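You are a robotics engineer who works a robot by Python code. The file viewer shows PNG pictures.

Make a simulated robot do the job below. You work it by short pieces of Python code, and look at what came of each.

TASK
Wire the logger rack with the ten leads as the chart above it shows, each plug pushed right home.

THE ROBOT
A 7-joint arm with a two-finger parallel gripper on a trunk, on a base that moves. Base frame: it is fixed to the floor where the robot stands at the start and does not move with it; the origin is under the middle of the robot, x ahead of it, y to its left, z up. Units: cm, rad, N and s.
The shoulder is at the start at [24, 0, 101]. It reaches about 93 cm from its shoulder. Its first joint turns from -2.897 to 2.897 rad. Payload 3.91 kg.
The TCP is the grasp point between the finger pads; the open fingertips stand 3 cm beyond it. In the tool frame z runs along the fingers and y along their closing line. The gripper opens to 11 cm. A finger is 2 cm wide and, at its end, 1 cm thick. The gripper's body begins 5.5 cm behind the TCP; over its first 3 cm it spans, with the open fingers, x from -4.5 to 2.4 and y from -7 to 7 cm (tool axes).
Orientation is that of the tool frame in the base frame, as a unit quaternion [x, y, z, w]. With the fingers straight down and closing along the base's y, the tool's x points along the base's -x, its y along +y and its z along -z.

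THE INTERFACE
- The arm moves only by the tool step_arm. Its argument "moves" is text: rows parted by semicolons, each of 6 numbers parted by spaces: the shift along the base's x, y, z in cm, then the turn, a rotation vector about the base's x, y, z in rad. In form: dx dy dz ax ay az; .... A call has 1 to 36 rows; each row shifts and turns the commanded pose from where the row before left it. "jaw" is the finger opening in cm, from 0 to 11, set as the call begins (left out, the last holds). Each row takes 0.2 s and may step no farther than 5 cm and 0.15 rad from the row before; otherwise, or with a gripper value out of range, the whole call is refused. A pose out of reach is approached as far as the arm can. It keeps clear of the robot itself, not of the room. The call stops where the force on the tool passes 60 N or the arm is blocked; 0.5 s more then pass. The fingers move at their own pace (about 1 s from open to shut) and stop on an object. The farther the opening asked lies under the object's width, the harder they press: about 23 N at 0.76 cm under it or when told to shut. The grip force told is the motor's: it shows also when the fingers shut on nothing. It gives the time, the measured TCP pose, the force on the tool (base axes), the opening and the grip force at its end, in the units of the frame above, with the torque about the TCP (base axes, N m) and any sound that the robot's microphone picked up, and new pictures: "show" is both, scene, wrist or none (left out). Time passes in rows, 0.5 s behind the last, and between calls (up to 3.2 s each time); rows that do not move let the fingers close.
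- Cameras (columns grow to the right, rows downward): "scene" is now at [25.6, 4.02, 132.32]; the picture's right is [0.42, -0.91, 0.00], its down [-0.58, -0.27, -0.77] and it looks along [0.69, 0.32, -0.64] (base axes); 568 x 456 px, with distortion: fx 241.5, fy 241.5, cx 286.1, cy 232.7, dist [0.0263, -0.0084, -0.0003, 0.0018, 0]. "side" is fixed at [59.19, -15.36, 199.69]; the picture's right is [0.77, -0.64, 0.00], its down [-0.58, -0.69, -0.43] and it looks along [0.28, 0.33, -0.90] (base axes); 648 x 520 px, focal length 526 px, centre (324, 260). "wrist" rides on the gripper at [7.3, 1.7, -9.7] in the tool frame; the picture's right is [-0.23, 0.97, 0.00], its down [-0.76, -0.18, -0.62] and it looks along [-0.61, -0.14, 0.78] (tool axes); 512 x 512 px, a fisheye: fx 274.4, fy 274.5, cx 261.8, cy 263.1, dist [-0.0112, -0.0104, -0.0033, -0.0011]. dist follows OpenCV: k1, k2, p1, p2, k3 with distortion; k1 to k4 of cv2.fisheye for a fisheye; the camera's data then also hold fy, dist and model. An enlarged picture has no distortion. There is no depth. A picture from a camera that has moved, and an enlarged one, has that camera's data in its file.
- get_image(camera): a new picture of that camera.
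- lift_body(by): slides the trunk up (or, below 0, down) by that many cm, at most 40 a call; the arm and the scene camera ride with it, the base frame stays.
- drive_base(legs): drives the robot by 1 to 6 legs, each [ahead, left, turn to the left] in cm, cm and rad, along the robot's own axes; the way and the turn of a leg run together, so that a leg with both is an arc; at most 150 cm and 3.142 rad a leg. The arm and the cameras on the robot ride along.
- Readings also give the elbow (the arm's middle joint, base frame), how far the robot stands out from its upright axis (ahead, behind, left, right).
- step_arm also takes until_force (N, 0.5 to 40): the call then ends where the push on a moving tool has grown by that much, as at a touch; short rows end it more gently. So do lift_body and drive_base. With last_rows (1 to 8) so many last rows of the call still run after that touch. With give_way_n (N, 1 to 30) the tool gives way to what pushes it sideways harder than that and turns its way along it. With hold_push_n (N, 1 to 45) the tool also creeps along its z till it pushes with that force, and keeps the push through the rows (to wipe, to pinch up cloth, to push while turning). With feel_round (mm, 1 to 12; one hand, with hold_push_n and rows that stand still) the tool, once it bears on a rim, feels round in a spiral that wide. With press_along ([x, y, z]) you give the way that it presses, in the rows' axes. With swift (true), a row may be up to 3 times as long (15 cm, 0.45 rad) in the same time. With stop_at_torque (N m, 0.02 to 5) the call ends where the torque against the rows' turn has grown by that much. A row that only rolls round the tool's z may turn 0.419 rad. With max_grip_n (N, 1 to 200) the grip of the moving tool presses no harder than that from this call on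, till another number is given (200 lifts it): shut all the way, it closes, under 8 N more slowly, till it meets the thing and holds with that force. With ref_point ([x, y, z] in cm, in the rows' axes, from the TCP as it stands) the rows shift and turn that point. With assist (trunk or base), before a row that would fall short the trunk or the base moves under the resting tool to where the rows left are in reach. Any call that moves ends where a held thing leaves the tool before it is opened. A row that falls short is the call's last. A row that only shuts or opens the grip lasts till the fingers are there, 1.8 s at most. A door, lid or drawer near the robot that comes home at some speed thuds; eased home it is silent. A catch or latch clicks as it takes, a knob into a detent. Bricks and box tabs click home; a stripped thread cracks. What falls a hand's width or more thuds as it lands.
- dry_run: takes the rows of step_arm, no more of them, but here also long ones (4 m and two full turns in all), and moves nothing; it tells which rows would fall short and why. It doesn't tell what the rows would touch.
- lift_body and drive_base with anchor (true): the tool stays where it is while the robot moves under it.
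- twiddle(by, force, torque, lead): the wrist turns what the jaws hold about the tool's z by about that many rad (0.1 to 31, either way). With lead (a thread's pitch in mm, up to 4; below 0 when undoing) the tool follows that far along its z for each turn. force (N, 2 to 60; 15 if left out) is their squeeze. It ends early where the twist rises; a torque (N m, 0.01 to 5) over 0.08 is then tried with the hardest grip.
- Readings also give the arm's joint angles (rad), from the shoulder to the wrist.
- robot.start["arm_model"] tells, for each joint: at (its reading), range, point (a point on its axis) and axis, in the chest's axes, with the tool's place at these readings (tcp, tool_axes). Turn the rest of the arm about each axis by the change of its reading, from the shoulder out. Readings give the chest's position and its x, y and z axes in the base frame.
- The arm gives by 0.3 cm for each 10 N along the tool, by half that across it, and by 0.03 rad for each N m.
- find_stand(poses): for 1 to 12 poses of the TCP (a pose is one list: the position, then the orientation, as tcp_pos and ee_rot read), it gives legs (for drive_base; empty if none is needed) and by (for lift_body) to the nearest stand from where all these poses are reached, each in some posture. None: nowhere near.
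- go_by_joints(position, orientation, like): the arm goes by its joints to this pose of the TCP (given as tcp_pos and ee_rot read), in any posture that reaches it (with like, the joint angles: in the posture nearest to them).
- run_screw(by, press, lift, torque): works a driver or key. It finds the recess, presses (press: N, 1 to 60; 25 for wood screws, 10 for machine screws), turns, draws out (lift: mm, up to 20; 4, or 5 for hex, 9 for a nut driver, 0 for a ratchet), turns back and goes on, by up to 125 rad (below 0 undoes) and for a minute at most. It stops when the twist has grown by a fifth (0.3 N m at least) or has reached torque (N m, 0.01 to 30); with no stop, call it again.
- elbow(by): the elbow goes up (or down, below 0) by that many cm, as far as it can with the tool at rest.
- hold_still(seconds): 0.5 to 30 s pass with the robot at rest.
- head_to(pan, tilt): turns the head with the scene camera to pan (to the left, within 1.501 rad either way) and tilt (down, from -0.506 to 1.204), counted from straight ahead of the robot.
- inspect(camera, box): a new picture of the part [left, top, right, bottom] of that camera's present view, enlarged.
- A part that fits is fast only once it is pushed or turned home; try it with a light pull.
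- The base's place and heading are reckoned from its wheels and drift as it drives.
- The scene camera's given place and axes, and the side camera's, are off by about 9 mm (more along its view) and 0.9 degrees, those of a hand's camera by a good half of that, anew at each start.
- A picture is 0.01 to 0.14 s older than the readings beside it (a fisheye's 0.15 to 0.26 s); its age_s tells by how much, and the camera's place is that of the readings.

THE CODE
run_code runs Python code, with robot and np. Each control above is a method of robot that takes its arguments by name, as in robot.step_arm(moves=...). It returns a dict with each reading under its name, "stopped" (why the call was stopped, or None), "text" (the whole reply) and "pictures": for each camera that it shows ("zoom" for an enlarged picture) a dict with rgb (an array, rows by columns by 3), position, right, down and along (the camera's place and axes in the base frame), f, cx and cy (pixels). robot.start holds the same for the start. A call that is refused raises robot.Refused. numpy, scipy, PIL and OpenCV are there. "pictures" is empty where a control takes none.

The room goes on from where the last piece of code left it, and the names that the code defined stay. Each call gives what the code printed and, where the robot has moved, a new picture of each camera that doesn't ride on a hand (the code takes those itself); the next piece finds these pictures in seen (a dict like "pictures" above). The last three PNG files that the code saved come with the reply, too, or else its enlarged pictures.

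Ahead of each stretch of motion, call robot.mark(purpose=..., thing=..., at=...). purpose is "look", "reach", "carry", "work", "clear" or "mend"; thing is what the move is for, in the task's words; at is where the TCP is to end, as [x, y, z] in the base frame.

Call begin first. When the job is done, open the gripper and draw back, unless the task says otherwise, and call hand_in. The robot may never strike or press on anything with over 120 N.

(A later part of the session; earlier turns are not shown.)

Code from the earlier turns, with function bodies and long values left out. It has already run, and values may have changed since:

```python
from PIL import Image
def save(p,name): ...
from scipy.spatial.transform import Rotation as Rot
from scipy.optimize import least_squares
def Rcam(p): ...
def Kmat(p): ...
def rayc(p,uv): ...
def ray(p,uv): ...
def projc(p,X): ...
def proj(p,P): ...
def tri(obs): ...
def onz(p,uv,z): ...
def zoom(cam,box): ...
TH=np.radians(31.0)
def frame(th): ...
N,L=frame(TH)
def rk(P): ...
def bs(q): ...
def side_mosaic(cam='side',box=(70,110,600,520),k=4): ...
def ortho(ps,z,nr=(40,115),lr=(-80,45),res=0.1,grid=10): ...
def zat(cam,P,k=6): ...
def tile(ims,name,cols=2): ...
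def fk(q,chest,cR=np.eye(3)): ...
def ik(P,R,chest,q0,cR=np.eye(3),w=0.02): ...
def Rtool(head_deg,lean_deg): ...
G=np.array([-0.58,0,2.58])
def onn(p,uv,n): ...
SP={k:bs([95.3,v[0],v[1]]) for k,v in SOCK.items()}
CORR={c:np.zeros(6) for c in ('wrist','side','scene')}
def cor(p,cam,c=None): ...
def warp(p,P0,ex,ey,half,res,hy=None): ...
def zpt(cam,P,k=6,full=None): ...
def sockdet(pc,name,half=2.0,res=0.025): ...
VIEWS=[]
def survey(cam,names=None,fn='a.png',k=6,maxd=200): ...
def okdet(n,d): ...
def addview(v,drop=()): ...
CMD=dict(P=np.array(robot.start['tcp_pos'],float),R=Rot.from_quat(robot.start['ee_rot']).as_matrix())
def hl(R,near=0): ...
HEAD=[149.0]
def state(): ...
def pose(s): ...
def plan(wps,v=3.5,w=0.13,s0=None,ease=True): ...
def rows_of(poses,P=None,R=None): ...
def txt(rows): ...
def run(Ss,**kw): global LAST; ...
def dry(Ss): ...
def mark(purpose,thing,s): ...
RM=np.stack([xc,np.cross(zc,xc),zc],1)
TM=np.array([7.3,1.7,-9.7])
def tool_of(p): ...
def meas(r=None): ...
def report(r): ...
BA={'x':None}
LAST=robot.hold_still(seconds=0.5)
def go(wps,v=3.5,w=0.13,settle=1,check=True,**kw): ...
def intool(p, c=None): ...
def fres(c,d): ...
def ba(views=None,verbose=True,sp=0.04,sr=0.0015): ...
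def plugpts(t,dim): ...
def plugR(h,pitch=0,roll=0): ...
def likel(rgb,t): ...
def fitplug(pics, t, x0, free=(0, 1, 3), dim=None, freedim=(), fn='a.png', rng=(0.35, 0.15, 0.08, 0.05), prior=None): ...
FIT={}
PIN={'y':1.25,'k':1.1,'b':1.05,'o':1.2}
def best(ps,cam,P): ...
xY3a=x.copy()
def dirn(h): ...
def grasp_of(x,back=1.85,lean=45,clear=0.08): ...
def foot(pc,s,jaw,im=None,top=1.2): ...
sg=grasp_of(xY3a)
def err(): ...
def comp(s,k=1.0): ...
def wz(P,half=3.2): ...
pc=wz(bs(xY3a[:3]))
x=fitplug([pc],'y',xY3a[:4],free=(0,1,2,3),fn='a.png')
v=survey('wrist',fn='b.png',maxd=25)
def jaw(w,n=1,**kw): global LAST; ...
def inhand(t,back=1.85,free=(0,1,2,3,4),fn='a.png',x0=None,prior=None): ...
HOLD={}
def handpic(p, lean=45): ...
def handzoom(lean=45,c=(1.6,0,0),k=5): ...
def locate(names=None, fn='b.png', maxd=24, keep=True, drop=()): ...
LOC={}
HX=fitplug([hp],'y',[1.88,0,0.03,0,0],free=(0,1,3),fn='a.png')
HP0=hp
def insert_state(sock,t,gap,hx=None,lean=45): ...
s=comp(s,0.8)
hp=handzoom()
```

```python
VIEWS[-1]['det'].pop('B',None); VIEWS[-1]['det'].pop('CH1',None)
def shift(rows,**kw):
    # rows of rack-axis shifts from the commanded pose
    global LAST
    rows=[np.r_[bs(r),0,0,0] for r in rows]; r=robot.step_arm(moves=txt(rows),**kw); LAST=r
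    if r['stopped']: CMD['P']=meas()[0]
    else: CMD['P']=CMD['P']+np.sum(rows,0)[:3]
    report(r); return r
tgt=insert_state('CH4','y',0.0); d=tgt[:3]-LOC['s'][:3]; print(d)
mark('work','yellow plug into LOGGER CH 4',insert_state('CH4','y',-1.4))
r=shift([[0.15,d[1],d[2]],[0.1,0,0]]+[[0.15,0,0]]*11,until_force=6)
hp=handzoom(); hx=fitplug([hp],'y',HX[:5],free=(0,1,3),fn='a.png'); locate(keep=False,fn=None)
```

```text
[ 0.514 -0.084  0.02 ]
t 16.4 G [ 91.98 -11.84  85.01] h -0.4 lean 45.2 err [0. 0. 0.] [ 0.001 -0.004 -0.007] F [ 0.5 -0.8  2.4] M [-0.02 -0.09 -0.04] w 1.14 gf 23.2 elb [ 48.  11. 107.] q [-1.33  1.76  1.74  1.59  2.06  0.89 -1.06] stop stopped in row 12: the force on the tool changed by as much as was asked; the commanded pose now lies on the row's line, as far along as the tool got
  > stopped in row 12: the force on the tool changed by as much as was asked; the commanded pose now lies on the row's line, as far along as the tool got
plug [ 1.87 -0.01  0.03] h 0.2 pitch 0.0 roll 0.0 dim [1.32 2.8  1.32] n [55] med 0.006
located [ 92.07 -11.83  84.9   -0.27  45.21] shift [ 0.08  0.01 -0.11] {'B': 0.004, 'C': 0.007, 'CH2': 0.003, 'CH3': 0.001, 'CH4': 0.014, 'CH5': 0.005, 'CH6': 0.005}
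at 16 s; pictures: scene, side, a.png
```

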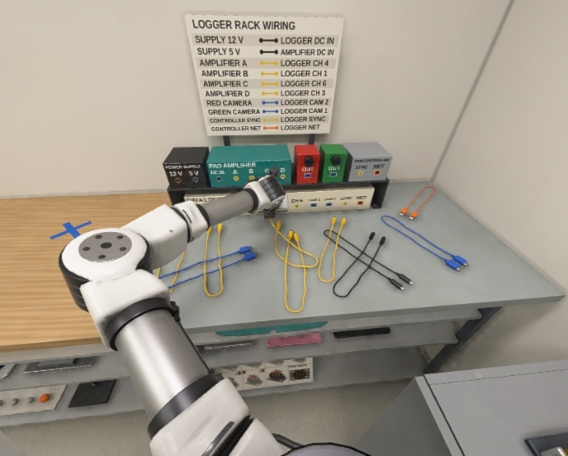

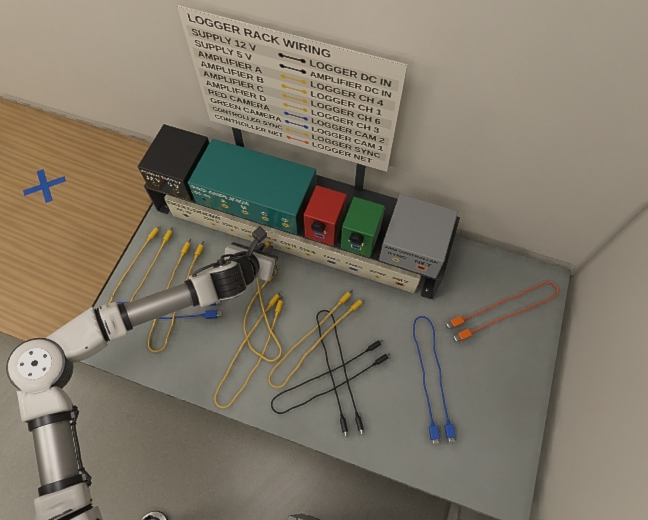

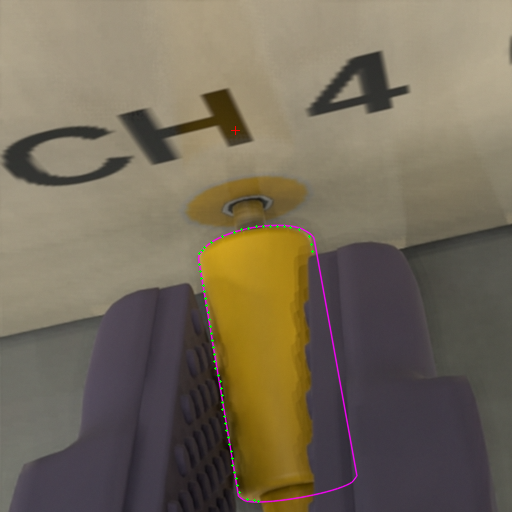

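```python
r=shift([[0.15,0,0.04]]+[[0.15,0,0]]*8,until_force=22)
hp=handzoom(); hx=fitplug([hp],'y',HX[:5],free=(0,1,3),fn='a.png'); s=locate(keep=False,fn=None); print('gap',SP['CH4']@N-s[0]-hx[0])
```

```text
t 19.1 G [ 92.58 -11.94  85.  ] h 0.1 lean 44.5 err [0. 0. 0.] [-0.002  0.008  0.002] F [-3.1 -0.7  2.6] M [ 0.01 -0.03  0.  ] w 1.14 gf 23.7 elb [ 48.  10. 107.] q [-1.31  1.76  1.74  1.56  2.04  0.9  -1.04] stop stopped in row 9: the force on the tool changed by as much as was asked; the commanded pose now lies on the row's line, as far along as the tool got
  > heard: snap
  > stopped in row 9: the force on the tool changed by as much as was asked; the commanded pose now lies on the row's line, as far along as the tool got
plug [ 1.89 -0.01  0.03] h 0.3 pitch 0.0 roll 0.0 dim [1.32 2.8  1.32] n [55] med 0.006
located [ 92.62 -11.85  84.91   0.25  44.55] shift [ 0.05  0.09 -0.09] {'C': 0.002, 'CH2': 0.003, 'CH3': 0.006, 'CH5': 0.005, 'CH6': 0.006}
gap 0.005793149638473327
at 19 s; pictures: scene, side, a.png
```

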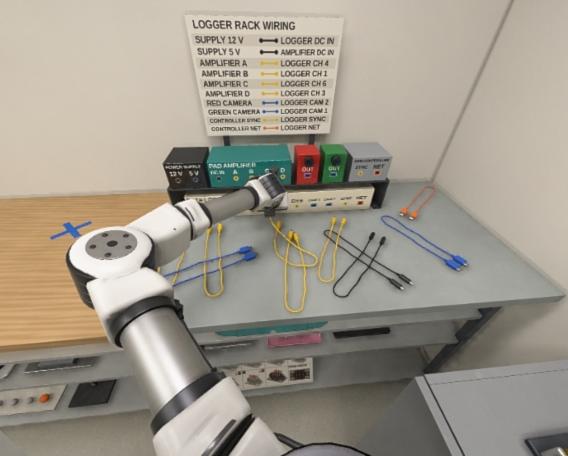

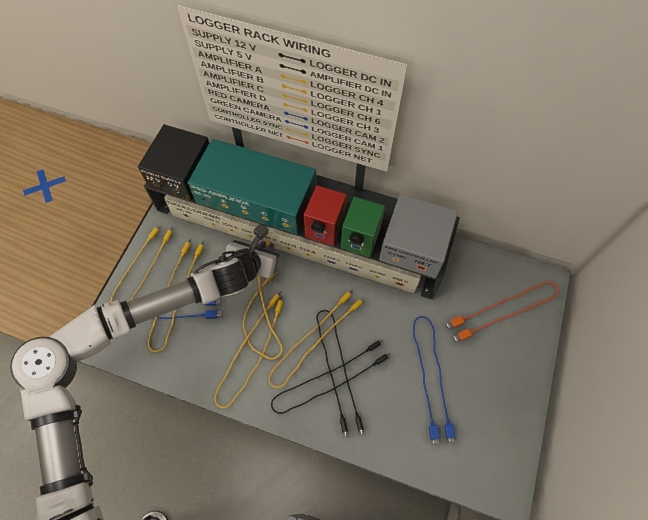

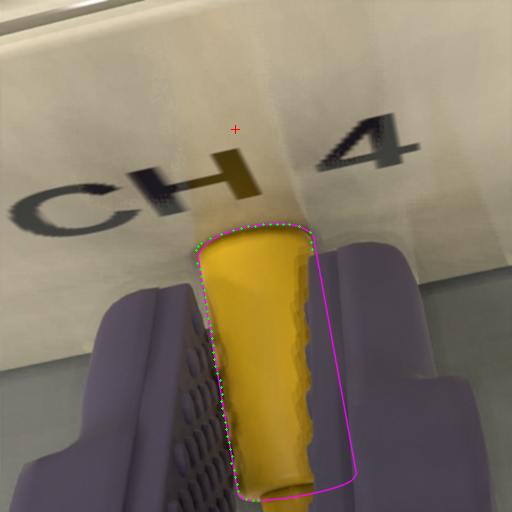

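```python
r=shift([[-0.08,0,0],[-0.08,0,0],[0,0,0],[0,0,0]])
hp=handzoom(); hx=fitplug([hp],'y',HX[:5],free=(0,1,3),fn=None); s=locate(keep=False,fn=None); print('gap',SP['CH4']@N-s[0]-hx[0])
def topview(nr=(52,100),lr=(-70,26),res=0.08,fn='a.png',z=82.3):
    ps=side_mosaic(box=(70,170,600,470)); Image.fromarray(ortho([cor(p,'side') for p in ps],z,nr,lr,res)).save(fn); return ps
ps1=topview()
```

```text
t 19.9 G [ 92.56 -11.81  84.94] h -0.0 lean 45.1 err [ 0.12  0.14 -0.07] [-0.003 -0.001 -0.   ] F [ 0.7 -2.6 -1. ] M [-0.06  0.   -0.07] w 1.14 gf 23.4 elb [ 48.  10. 107.] q [-1.32  1.76  1.74  1.56  2.05  0.89 -1.05] stop None
  > mean force: [1.01, -1.52, -0.1]
plug [ 1.9  -0.01  0.03] h 0.3 pitch 0.0 roll 0.0 dim [1.32 2.8  1.32] n [55] med 0.006
located [ 92.63 -11.84  84.89   0.12  45.07] shift [ 0.07 -0.04 -0.06] {'C': 0.002, 'CH2': 0.001, 'CH3': 0.005, 'CH5': 0.007, 'CH6': 0.004}
gap -0.0020480393970314648
at 20 s; pictures: scene, side, a.png
```

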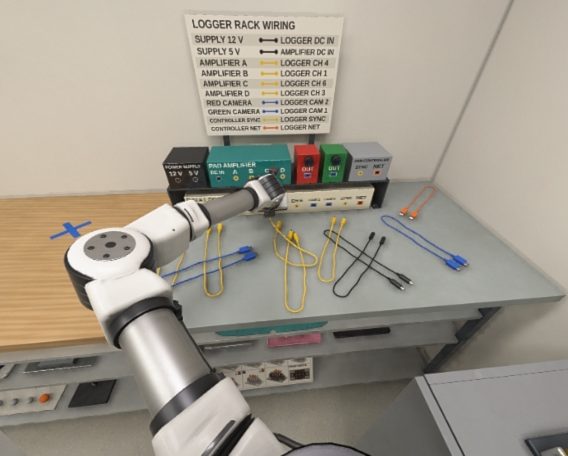

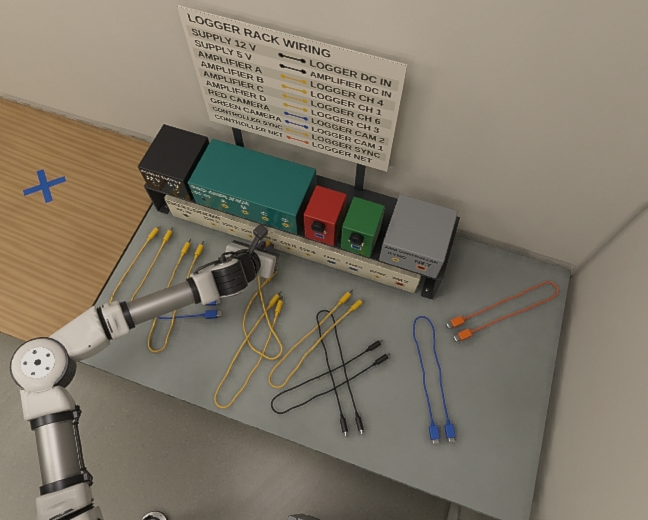

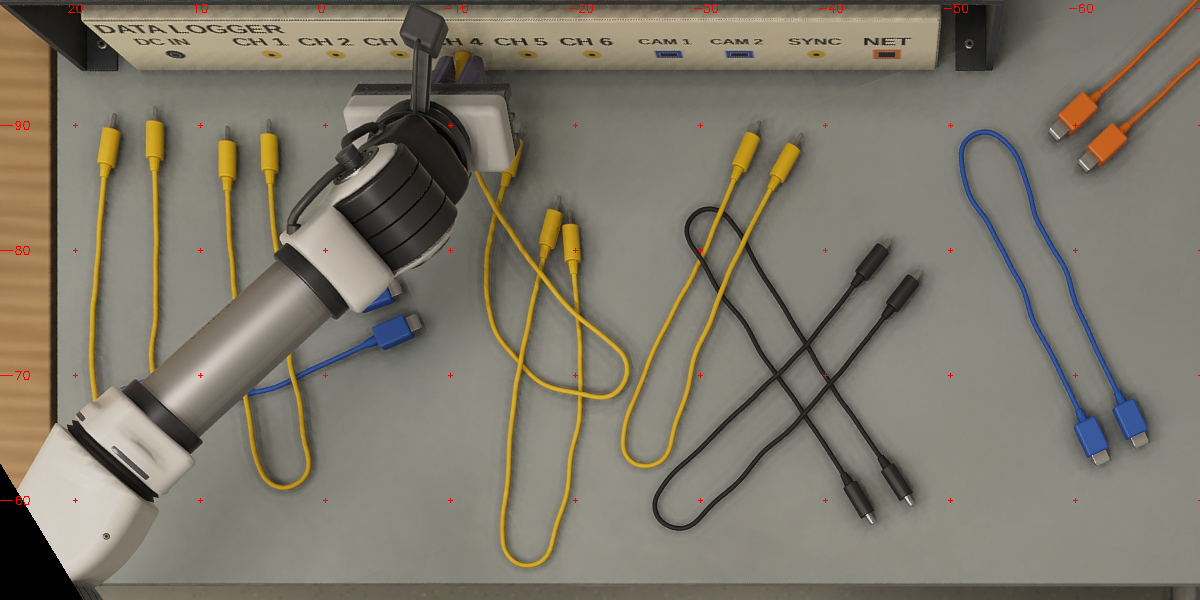

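```python
def meanF(r):
    for ln in r['text'].split('\n'):
        if ln.startswith('mean force'): return rk(np.array(eval(ln.split(':')[1])))
r=shift([[-0.08,0,0],[-0.08,0,0],[0,0,0],[0,0,0]]); print(meanF(r))
hp=handzoom(); hx=fitplug([hp],'y',HX[:5],free=(0,1,3),fn=None); s=locate(keep=False,fn=None); print('gap',SP['CH4']@N-s[0]-hx[0])
def sz(q,k=6): return cor(zpt('side',bs(q),k),'side')
def cz(q,k=6): return cor(zpt('scene',bs(q),k),'scene')
p1=sz([80,-19,82.4],10); p2=cz([80,-19,82.4],8)
x4b=fitplug([p1,p2],'y',[82,-19.6,82.45,3],free=(0,1,2,3),rng=(0.3,0.15,0.08),fn=None); i1=FIT['ims']
x4a=fitplug([p1,p2],'y',[83.2,-18.3,82.45,-10],free=(0,1,2,3),rng=(0.3,0.15,0.08),fn=None)
tile([foot(p1,grasp_of(x4b),1.7,i1[0]),FIT['ims'][1]],'a.png')
```

```text
t 20.8 G [ 92.51 -11.93  84.86] h -0.1 lean 45.2 err [ 0.23  0.02 -0.15] [-0.003 -0.004 -0.001] F [ 5.5 -3.3 -0.9] M [-0.03 -0.11 -0.06] w 1.14 gf 23.1 elb [ 48.  10. 107.] q [-1.32  1.75  1.74  1.57  2.06  0.89 -1.06] stop None
  > mean force: [5.29, 1.08, -0.42]
[ 5.091 -1.799 -0.42 ]
plug [ 1.9  -0.01  0.03] h 0.3 pitch 0.0 roll 0.0 dim [1.32 2.8  1.32] n [55] med 0.007
located [ 92.63 -11.84  84.87   0.1   45.27] shift [0.11 0.09 0.01] {'C': 0.002, 'CH2': 0.004, 'CH3': 0.004, 'CH5': 0.006, 'CH6': 0.003}
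gap -0.004784733608336644
plug [ 81.94 -19.61  82.36] h 4.8 pitch 0.0 roll 0.0 dim [1.32 2.8  1.32] n [90, 87] med 0.011
plug [ 83.03 -18.45  82.38] h -14.7 pitch 0.0 roll 0.0 dim [1.32 2.8  1.32] n [91, 82] med 0.008
at 21 s; pictures: scene, side, a.png
```

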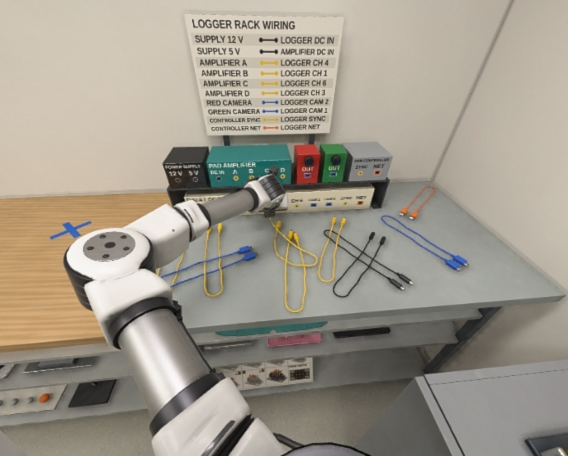

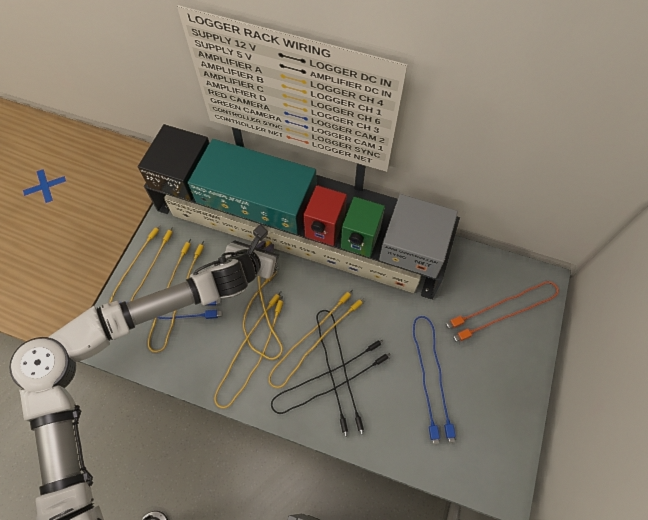

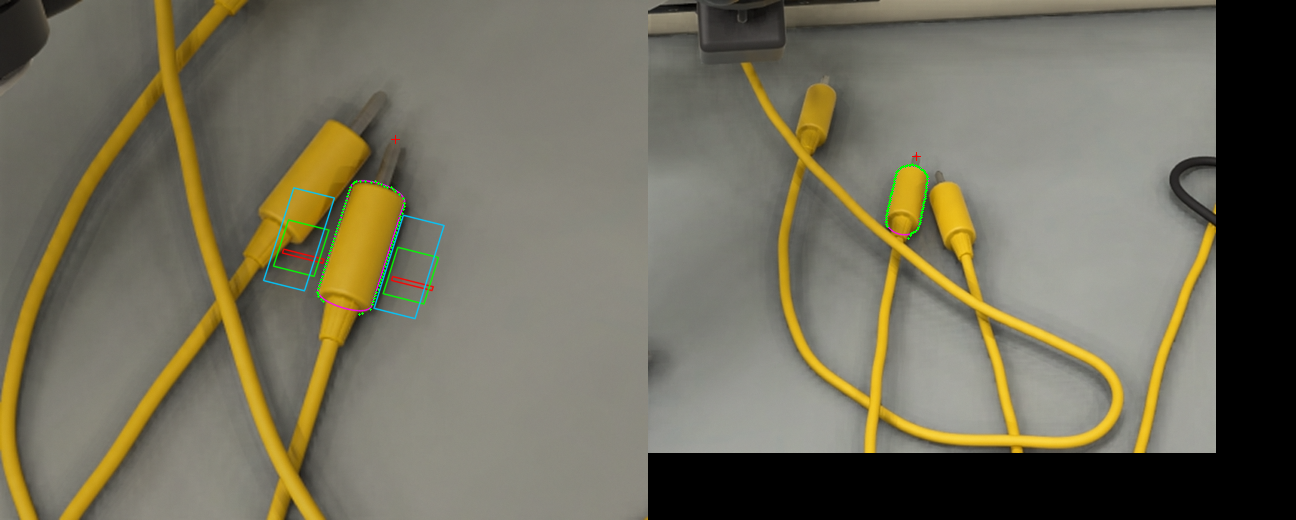

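```python
ZB=81.78
s0=state(); sg=grasp_of(x4b)
mark('clear','yellow plug in LOGGER CH 4',s0+[-2.5,0,2.8,0,0])
jaw(2.3)
mark('reach','second yellow lead, first plug',sg)
go([s0+[-2.2,0,2.6,0,0],[83,-16.5,88.3,3,45],sg+[-1.8,-0.1,4.0,0,0]],v=2.8,settle=2)
pc=wz(bs([80.5,-19,82.4]),4.5)
x4b=fitplug([pc],'y',x4b[:4],free=(0,1,3),rng=(0.3,0.15,0.08),fn=None); i1=FIT['ims']
x4a=fitplug([pc],'y',x4a[:4],free=(0,1,3),rng=(0.3,0.15,0.08),fn=None)
sg=grasp_of(x4b); sb=sg-np.r_[1.2*dirn(sg[3]),0,0]
tile([foot(pc,sb,1.7,i1[0]),foot(p1,sb,1.7)],'a.png')
```

```text
t 22.0 G [ 92.53 -11.89  84.86] h -0.1 lean 45.2 err [ 0.24  0.05 -0.15] [-0.004 -0.004 -0.002] F [-0.3 -0.7  0.2] M [ 0.01 -0.01  0.01] w 2.34 gf 0.0 elb [ 48.  10. 107.] q [-1.32  1.75  1.74  1.57  2.06  0.89 -1.05] stop None
  > mean force: [0.55, -0.73, 0.13]
t 24.3 G [ 78.2  -19.68  86.6 ] h 4.7 lean 45.3 err [-0.1   0.18  0.14] [ 0.003 -0.006 -0.001] F [ 0.1  0.5 -0.8] M [-0.02  0.   -0.01] w 2.34 gf 0.1 elb [ 47.  10. 111.] q [-1.36  1.85  1.68  2.07  2.19  1.22 -1.55] stop None
  > mean force: [0.17, -0.18, 0.46]
plug [ 81.86 -19.53  82.36] h 4.5 pitch 0.0 roll 0.0 dim [1.32 2.8  1.32] n [79] med 0.005
plug [ 83.   -18.35  82.38] h -12.9 pitch 0.0 roll 0.0 dim [1.32 2.8  1.32] n [83] med 0.029
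at 24 s; pictures: scene, side, a.png
```

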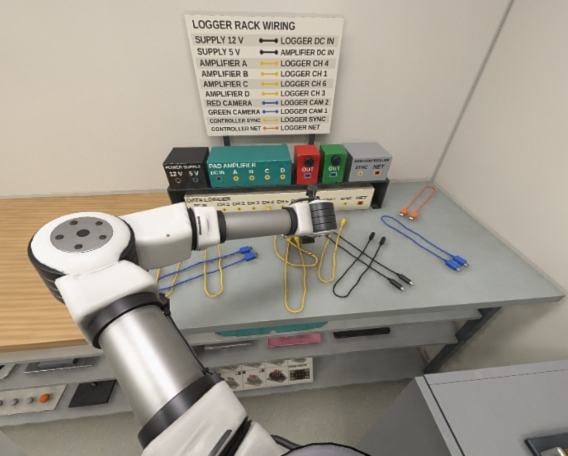

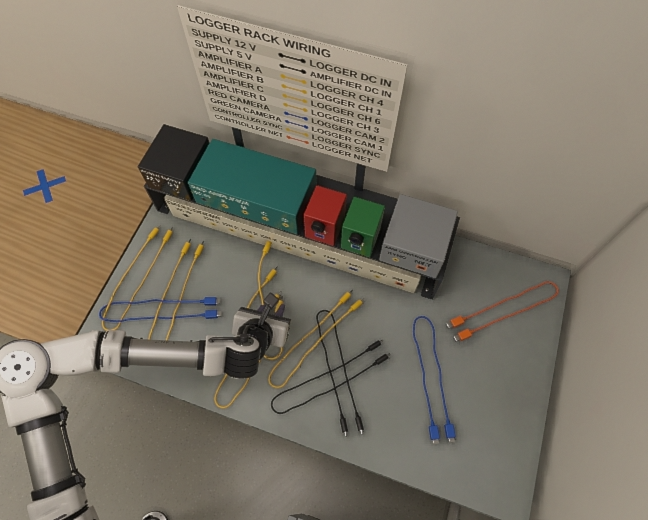

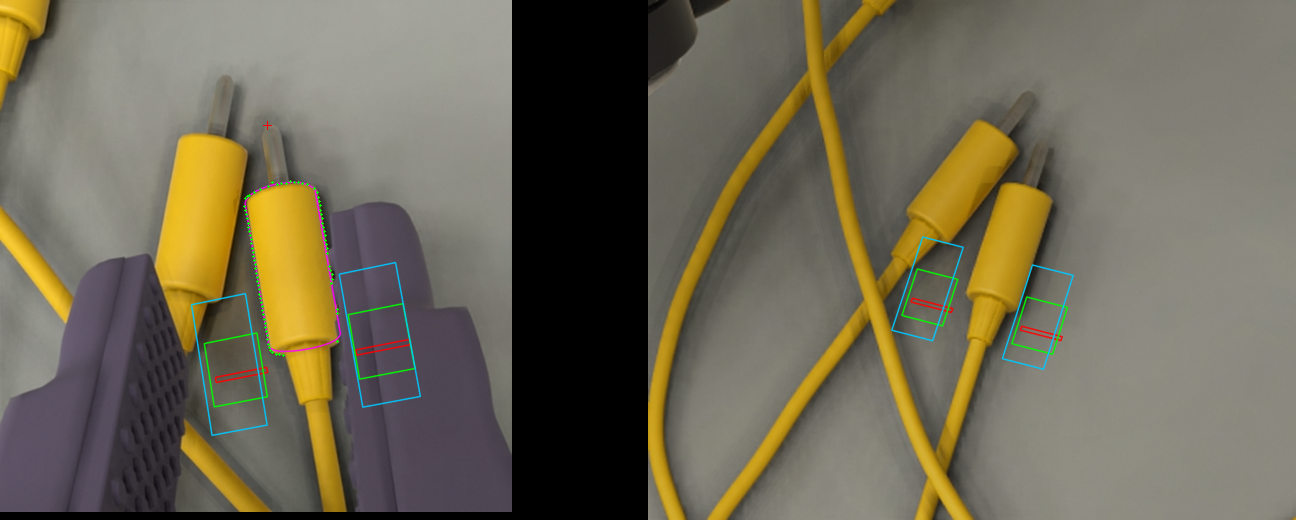

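```python
sb=comp(sg-np.r_[0.8*dirn(sg[3]),0,0],0.8)
go([sb+np.r_[-0.3*dirn(sb[3])[:2],1.6,0,0],sb],v=1.8,settle=0,jaw=1.7)
jaw(3.6)
pc=wz(bs([80.5,-19,82.4]),4.0); tile([foot(pc,sg,1.7)],'a.png')
```

```text
t 25.5 G [ 79.29 -19.96  82.71] h 4.6 lean 45.2 err [-0.01 -0.08  0.37] [ 0.005 -0.003  0.   ] F [-1.9 -1.3  5.4] M [ 0.11 -0.08  0.06] w 1.73 gf 0.1 elb [ 48.  10. 109.] q [-1.32  1.8   1.76  2.04  2.28  1.19 -1.57] stop None
t 26.8 G [ 79.22 -19.96  82.63] h 4.7 lean 45.4 err [-0.09 -0.09  0.28] [ 0.007 -0.007  0.003] F [-0.5  0.3  0.6] M [ 0.03 -0.02 -0.03] w 3.62 gf 0.0 elb [ 48.  10. 109.] q [-1.32  1.8   1.76  2.04  2.28  1.2  -1.58] stop None
  > mean force: [-0.45, -0.03, 1.22]
at 27 s; pictures: scene, side, a.png
```

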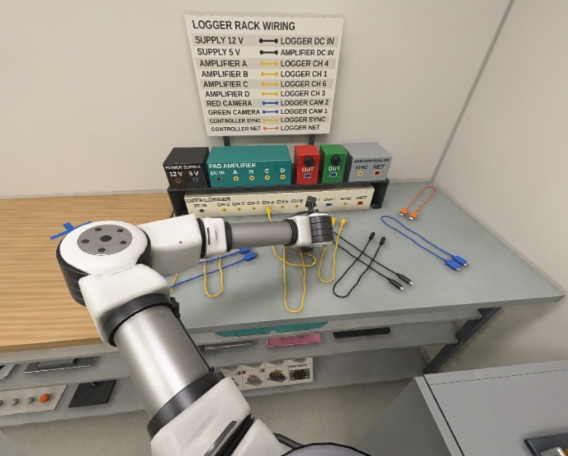

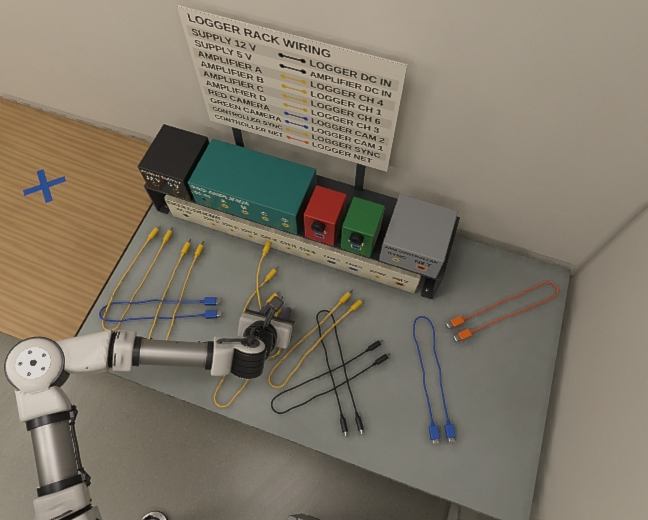

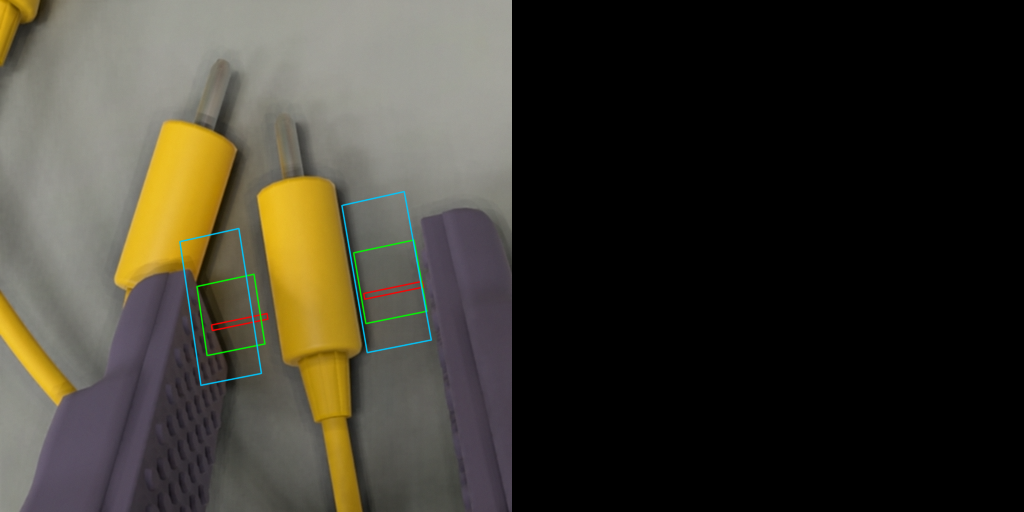

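```python
x4b=fitplug([pc],'y',x4b[:4],free=(0,1,3),rng=(0.3,0.15,0.08),fn=None); sg=grasp_of(x4b); s=sg-np.r_[-0.09,-0.05,0.18,0,0]
s0=state()
run([s0,s0,s0]+list(plan([s],v=0.4))+[s],jaw=1.65)
hp=handzoom(); hx=fitplug([hp],'y',[1.85,0,-0.08,0,0],free=(0,1,2,3),fn='a.png')
locate(keep=False,fn=None)
```

```text
plug [ 81.85 -19.6   82.36] h 4.7 pitch 0.0 roll 0.0 dim [1.32 2.8  1.32] n [89] med 0.010
t 29.2 G [ 79.85 -19.57  82.58] h 4.7 lean 44.7 err [-0.24  0.13  0.32] [ 0.001  0.005 -0.001] F [-7.1 -1.1  9.1] M [0.01 0.1  0.01] w 1.65 gf 0.1 elb [ 48.  10. 108.] q [-1.32  1.79  1.76  2.01  2.26  1.18 -1.55] stop None
plug [ 1.97 -0.14 -0.08] h 0.2 pitch 0.0 roll 0.0 dim [1.32 2.8  1.32] n [56] med 0.002
located [ 79.93 -19.59  82.52   4.74  44.66] shift [ 0.08 -0.02 -0.06] {'CH5': 0.004, 'CH6': 0.003, 'CAM1': 0.007}
at 29 s; pictures: scene, side, a.png
```

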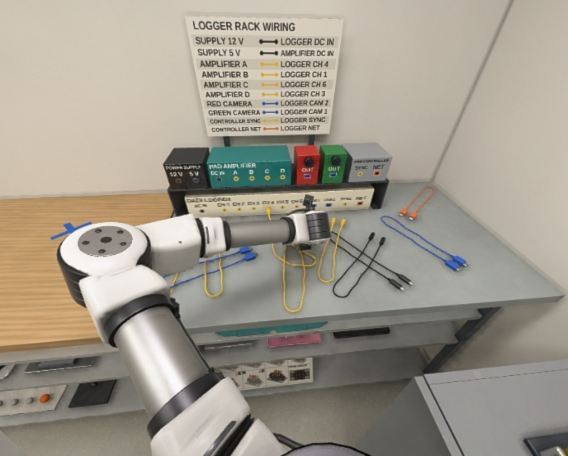

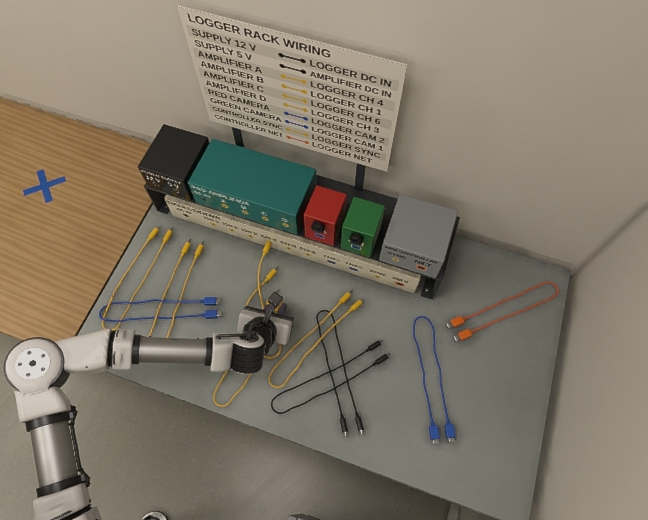

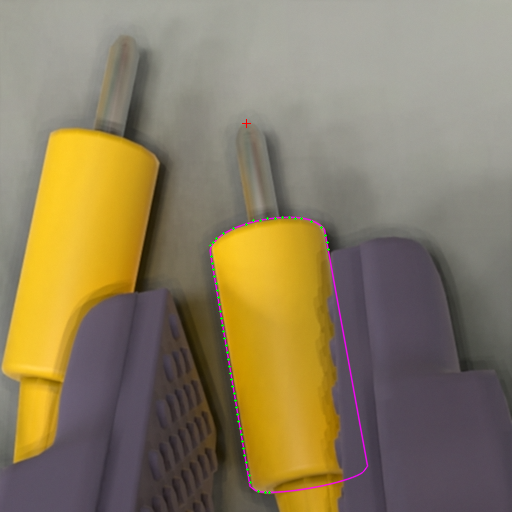

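```python
r=shift([[-0.03,-0.12,0.22],[0,0,0],[0,0,0],[0,0,0],[0,0,0]],jaw=0)
HP0=handzoom(); HX=fitplug([HP0],'y',[1.85,0,-0.1,0,0],free=(0,1,3),fn='a.png'); hx=fitplug([HP0],'y',HX[:5],free=(0,1,2,3),fn=None)
locate(keep=False,fn=None)
```

```text
t 30.3 G [ 80.16 -19.61  82.57] h 4.7 lean 45.2 err [0.08 0.2  0.07] [ 0.003 -0.003  0.   ] F [-1.8  0.7  5.8] M [-0.02 -0.03 -0.03] w 1.13 gf 23.3 elb [ 48.  10. 108.] q [-1.32  1.79  1.76  2.01  2.27  1.18 -1.56] stop None
  > mean force: [-2.52, -1.01, 4.96]
plug [ 1.85  0.05 -0.1 ] h 0.6 pitch 0.0 roll 0.0 dim [1.32 2.8  1.32] n [52] med 0.005
plug [ 1.82  0.04 -0.01] h 0.7 pitch 0.0 roll 0.0 dim [1.32 2.8  1.32] n [50] med 0.004
located [ 80.13 -19.65  82.52   4.82  45.08] shift [-0.03 -0.04 -0.05] {'CH5': 0.004, 'CH6': 0.005, 'CAM1': 0.007}
at 30 s; pictures: scene, side, a.png
```

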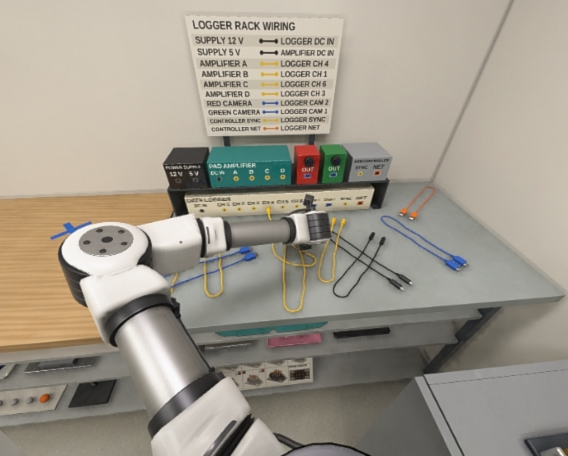

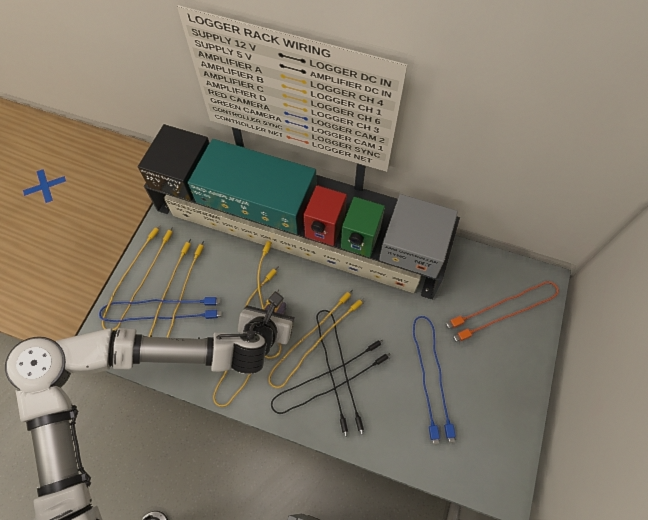

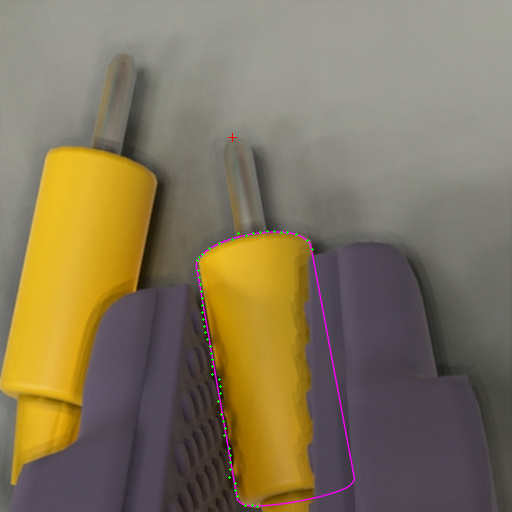

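```python
GZ=82.62
HX=fitplug([HP0],'y',[1.85,0,-0.05,0,0],free=(0,1,3),fn=None)
s=insert_state('CH6','y',0.6); mark('carry','yellow lead to LOGGER CH 6',s)
s0=state(); s=s-np.r_[0.05,0.05,-0.05,0,0]
go([s0+[0.8,-0.1,1.9,0,0],[s[0]-3.5,s[1]+0.2,s[2]+0.15,s[3]+1,45],s],v=2.0,settle=2)
def check(t,sock,gap=0.0,drop=(),maxd=22,free=(0,1,3),lean=45):
    global HX
    hp=handzoom(lean); HX=fitplug([hp],t,HX[:6],free=free,fn=None); tile([HP0,FIT['ims'][0]],'a.png')
    locate(maxd=maxd,drop=drop); d=insert_state(sock,t,gap,lean=lean)-LOC['s']; print('to go',d.round(2)); return d
d=check('y','CH6')
```

```text
plug [ 1.83  0.04 -0.05] h 0.6 pitch 0.0 roll 0.0 dim [1.32 2.8  1.32] n [51] med 0.006
t 32.4 G [ 90.63 -21.73  84.87] h -0.6 lean 44.9 err [-0.01  0.18 -0.06] [0.005 0.001 0.   ] F [ 0.6  0.8 -0.4] M [ 0.    0.   -0.02] w 1.19 gf 22.7 elb [ 52.   5. 107.] q [-1.16  1.77  1.75  1.61  2.12  1.01 -1.23] stop None
  > mean force: [0.15, 0.35, 0.15]
plug [ 1.83  0.01 -0.05] h 0.4 pitch 0.0 roll 0.0 dim [1.32 2.8  1.32] n [55] med 0.005
located [ 90.78 -21.8   84.8   -0.46  44.86] shift [ 0.16 -0.07 -0.07] {'D': 0.006, 'CH5': 0.014, 'CH6': 0.0, 'CAM1': 0.01}
to go [ 0.51 -0.04  0.08  0.12  0.14]
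at 32 s; pictures: scene, side, a.png, b.png
```

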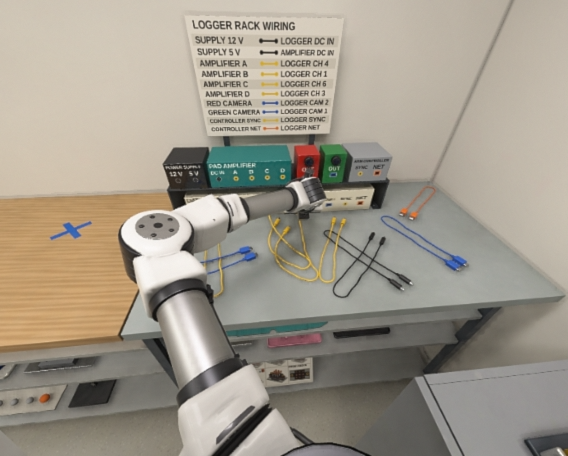

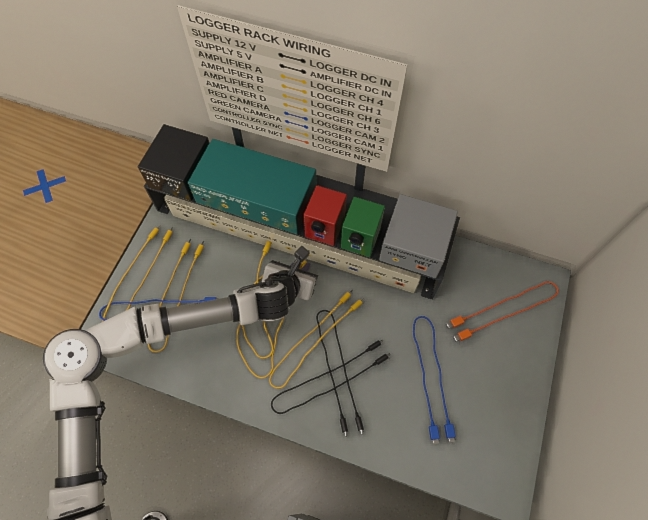

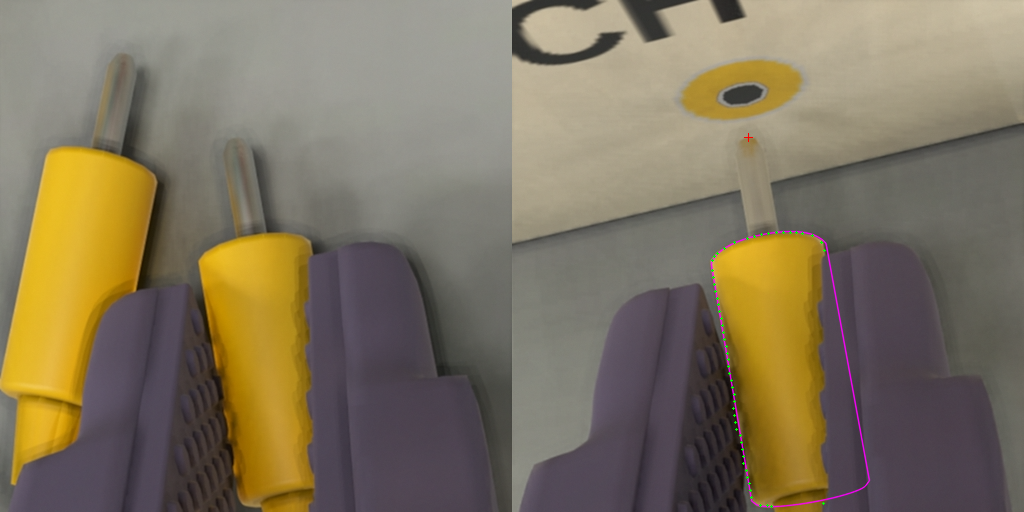

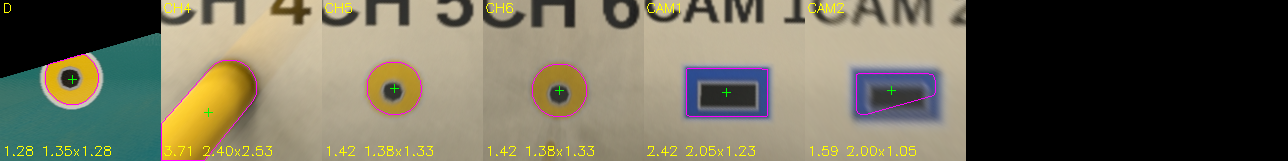

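```python
VIEWS[-1]['det'].pop('D',None)
_sockdet=sockdet
def sockdet(pc,name,half=2.0,res=0.025):
    d,im=_sockdet(pc,name,half,res); c=im.shape[0]//2
    if (im[c-42:c+42,c-48:c+48].sum(-1)==0).mean()>0.002: d=None
    return d,im
def shift(rows,**kw):
    global LAST
    rr=[np.r_[bs(r),0,0,0] for r in rows]; r=robot.step_arm(moves=txt(rr),**kw); LAST=r
    if r['stopped']:
        k=int(r['stopped'].split('row ')[1].split(':')[0]); A=CMD['P']+np.sum(rr[:k],0)[:3]; u=rr[k-1][:3]/max(np.linalg.norm(rr[k-1][:3]),1e-9)
        CMD['P']=A+u*((meas()[0]-A)@u)
    else: CMD['P']=CMD['P']+np.sum(rr,0)[:3]
    report(r); return r
def gapnow(t,sock,lean=45,fn='a.png',drop=()):
    hp=handzoom(lean); hx=fitplug([hp],t,HX[:6],free=(0,1,3),fn=fn); s=locate(keep=False,fn=None,maxd=22,drop=(sock,)+tuple(drop)); g=SP[sock]@N-s[0]-hx[0]
    print('gap %.2f'%g,'plug off socket l,z: %.2f %.2f'%(s[1]+hx[1]-SP[sock]@L,s[2]+hx[2]-SP[sock][2])); return g
def feed(d,depth=0.55,f=6):
    n=int(np.ceil((d[0]+depth-0.15)/0.18)); return shift([[0.15,d[1],d[2]]]+[[(d[0]+depth-0.15)/n,0,0]]*n,until_force=f)
def press(rest,f=22):
    return shift([[0.18,0,0]]*int(np.ceil((rest+0.9)/0.18)),until_force=f)
def tug(a=0.28):
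    r=shift([[-a/2,0,0],[-a/2,0,0],[0,0,0],[0,0,0]]); print('pull',meanF(r)); return r
def seat(t,sock,d,what,lean=45,f=22,drop=()):
    mark('work',what,insert_state(sock,t,-PIN[t],lean=lean))
    r=feed(d)
    if r['stopped']: print('EARLY TOUCH'); gapnow(t,sock,lean,drop=drop); return False
    r=press(PIN[t]-0.55,f); snap='heard' in r['text']
    if not snap: print('NO SNAP'); gapnow(t,sock,lean,drop=drop); return False
    tug(); g=gapnow(t,sock,lean,drop=drop); return abs(g)<0.1
print(seat('y','CH6',d,'yellow plug into LOGGER CH 6'))
ps1=topview(fn='b.png')
```

```text
t 34.1 G [ 91.58 -21.79  84.99] h -0.4 lean 44.8 err [-0.11  0.16 -0.01] [0.004 0.003 0.003] F [-3.3  1.1  1.3] M [0.01 0.04 0.05] w 1.19 gf 23.0 elb [ 52.   5. 107.] q [-1.14  1.76  1.75  1.57  2.11  1.   -1.21] stop None
t 36.3 G [ 92.59 -21.85  85.02] h -0.4 lean 44.0 err [-0.87  0.1   0.04] [0.006 0.018 0.003] F [-23.2   2.4   0.4] M [0.07 0.44 0.07] w 1.19 gf 22.9 elb [ 52.   4. 107.] q [-1.11  1.75  1.75  1.51  2.08  1.   -1.16] stop None
  > heard: snap
t 37.2 G [ 92.58 -21.83  84.99] h -0.5 lean 44.2 err [-0.61  0.12  0.01] [0.006 0.014 0.003] F [-16.9   1.8   1.5] M [0.02 0.29 0.06] w 1.19 gf 22.8 elb [ 52.   4. 107.] q [-1.12  1.75  1.75  1.51  2.08  1.   -1.17] stop None
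  > mean force: [-15.44, -7.21, 1.53]
pull [-16.948   1.772   1.53 ]
plug [ 1.85  0.02 -0.05] h 0.4 pitch 0.0 roll 0.0 dim [1.32 2.8  1.32] n [55] med 0.007
located [ 92.7  -21.86  84.91  -0.34  44.22] shift [ 0.13 -0.03 -0.08] {'CH5': 0.004, 'CAM1': 0.005}
gap -0.03 plug off socket l,z: 0.00 0.03
True
at 37 s; pictures: scene, side, a.png, b.png
```

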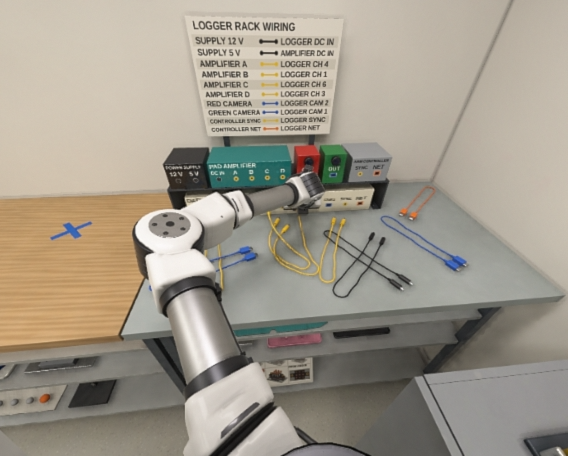

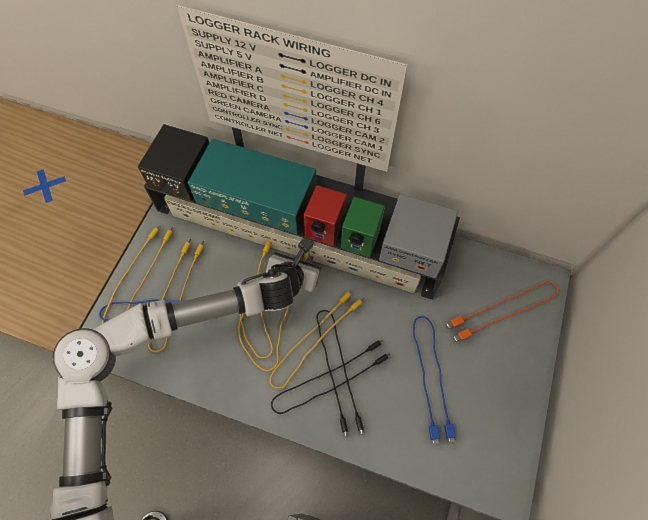

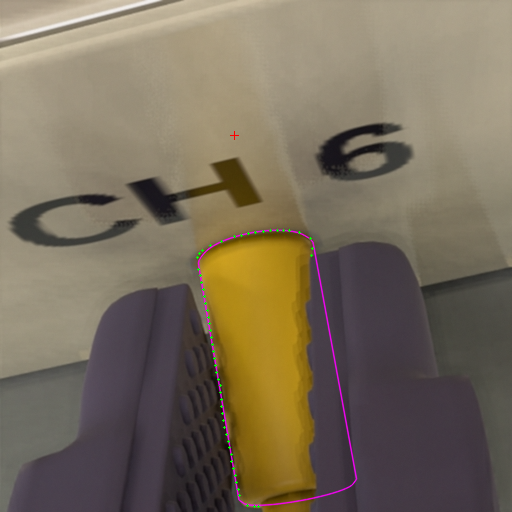

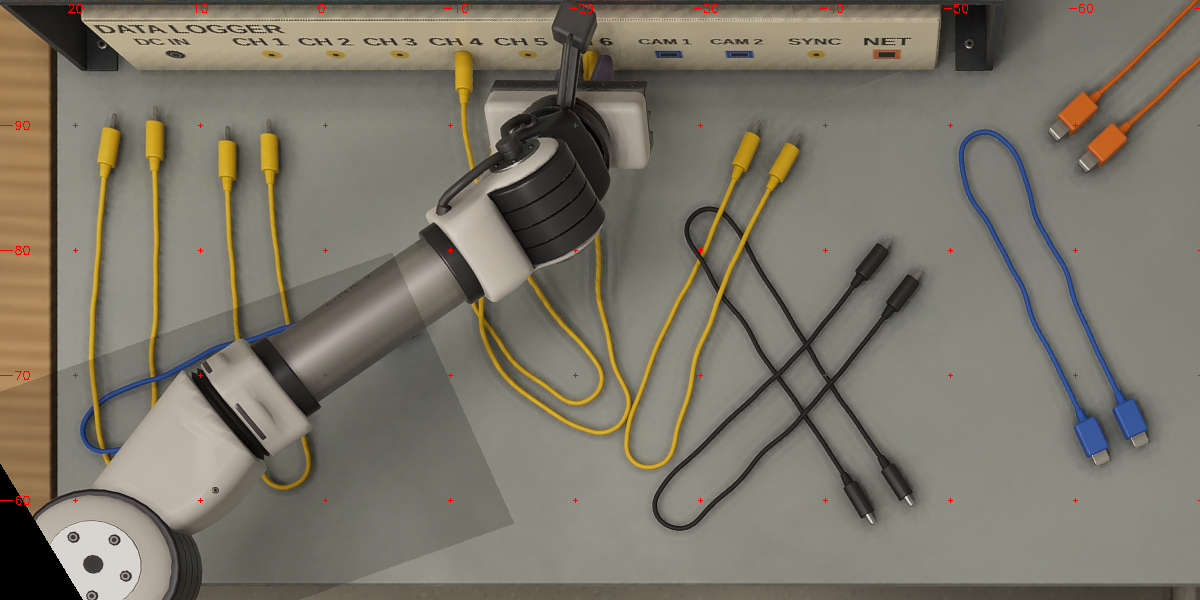

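```python
def tug(pull=3.5):
    F=(meanF(LAST) if 'mean force' in LAST['text'] else rk(np.array(LAST['contact_force'])))[0]; a=(pull-F)*0.035
    n=max(2,int(np.ceil(a/0.3))); r=shift([[-a/n,0,0]]*n+[[0,0,0]]*3); print('pull',meanF(r)); return r
def press(rest,f=24,over=0.7):
    n=int(np.ceil((rest+over)/0.22)); return shift([[(rest+over)/n,0,0]]*n,until_force=f)
tug(); g=gapnow('y','CH6',fn=None)
def grasp_of(x,back=1.85,lean=45,dz=0.0):
    R=Rtool(x[3],lean); low=min((R@(np.array([a,0,3])-G))[2] for a in(1,-1))
    g=x[:3]-back*dirn(x[3]); return np.r_[g[:2],GZ-0.594-low+dz,x[3],lean]
def find(t,x0,cams='s',z=None,fn='a.png',jw=2.2):
    q=np.array(x0[:3],float)-1.4*dirn(x0[3]); pics=[{'s':lambda:sz(q,8),'c':lambda:cz(q,8),'w':lambda:wz(bs(q),4.0)}[c]() for c in cams]
    x=fitplug(pics,t,x0,free=(0,1,3),rng=(0.6,0.35,0.2,0.1,0.06),fn=None)
    if fn: tile([foot(p,grasp_of(x),jw,i) for p,i in zip(pics,FIT['ims'])],fn,len(pics))
    return x
x5=find('y',[89.1,-34.2,82.42,-23],'s')
if abs(g)<0.1 and meanF(LAST)[0]>1:
    s0=state(); sg=grasp_of(x5)
    mark('clear','yellow plug in LOGGER CH 6',s0+[-2.2,0,2.6,0,0]); jaw(2.3)
    mark('reach','third yellow lead, first plug',sg)
    hv=sg+np.r_[-1.8*dirn(sg[3])[:2],4.0,0,0]
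    go([s0+[-2.2,0,2.6,0,0],[86.3,-27,88.3,-12,45],hv],v=2.8,settle=2)
    x5=find('y',x5[:4],'w',fn='b.png')
```

```text
t 38.5 G [ 92.53 -21.87  84.94] h -0.6 lean 45.1 err [ 0.03  0.08 -0.06] [ 0.003 -0.001  0.   ] F [ 3.4 -0.4 -0.8] M [ 0.02 -0.07 -0.04] w 1.19 gf 23.1 elb [ 52.   4. 107.] q [-1.12  1.75  1.75  1.53  2.11  0.99 -1.18] stop None
  > mean force: [1.96, 1.43, 0.1]
pull [2.417 0.216 0.1  ]
plug [ 1.86  0.01 -0.05] h 0.3 pitch 0.0 roll 0.0 dim [1.32 2.8  1.32] n [56] med 0.007
located [ 92.7  -21.85  84.89  -0.49  45.07] shift [ 0.16  0.03 -0.06] {'CH5': 0.003, 'CAM1': 0.005}
gap -0.04 plug off socket l,z: 0.01 0.01
plug [ 89.11 -34.28  82.42] h -23.5 pitch 0.0 roll 0.0 dim [1.32 2.8  1.32] n [92] med 0.004
t 39.3 G [ 92.44 -21.9   84.83] h -0.5 lean 45.0 err [-0.07  0.05 -0.18] [ 0.003 -0.     0.002] F [-0.3 -0.4 -0.6] M [ 0.   -0.01 -0.01] w 2.29 gf 0.0 elb [ 52.   4. 107.] q [-1.12  1.75  1.75  1.53  2.11  0.99 -1.19] stop None
  > mean force: [1.56, 0.76, -0.39]
t 41.4 G [ 85.61 -32.73  86.56] h -23.7 lean 45.0 err [-0.16  0.1  -0.06] [ 0.001 -0.002 -0.003] F [ 0.   0.2 -0.1] M [0.01 0.   0.  ] w 2.29 gf 0.0 elb [ 52.   4. 108.] q [-1.12  1.77  1.69  1.71  2.02  0.88 -0.97] stop None
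  > mean force: [0.27, -0.04, -0.18]
plug [ 88.92 -34.26  82.42] h -23.6 pitch 0.0 roll 0.0 dim [1.32 2.8  1.32] n [84] med 0.004
at 41 s; pictures: scene, side, a.png, b.png
```

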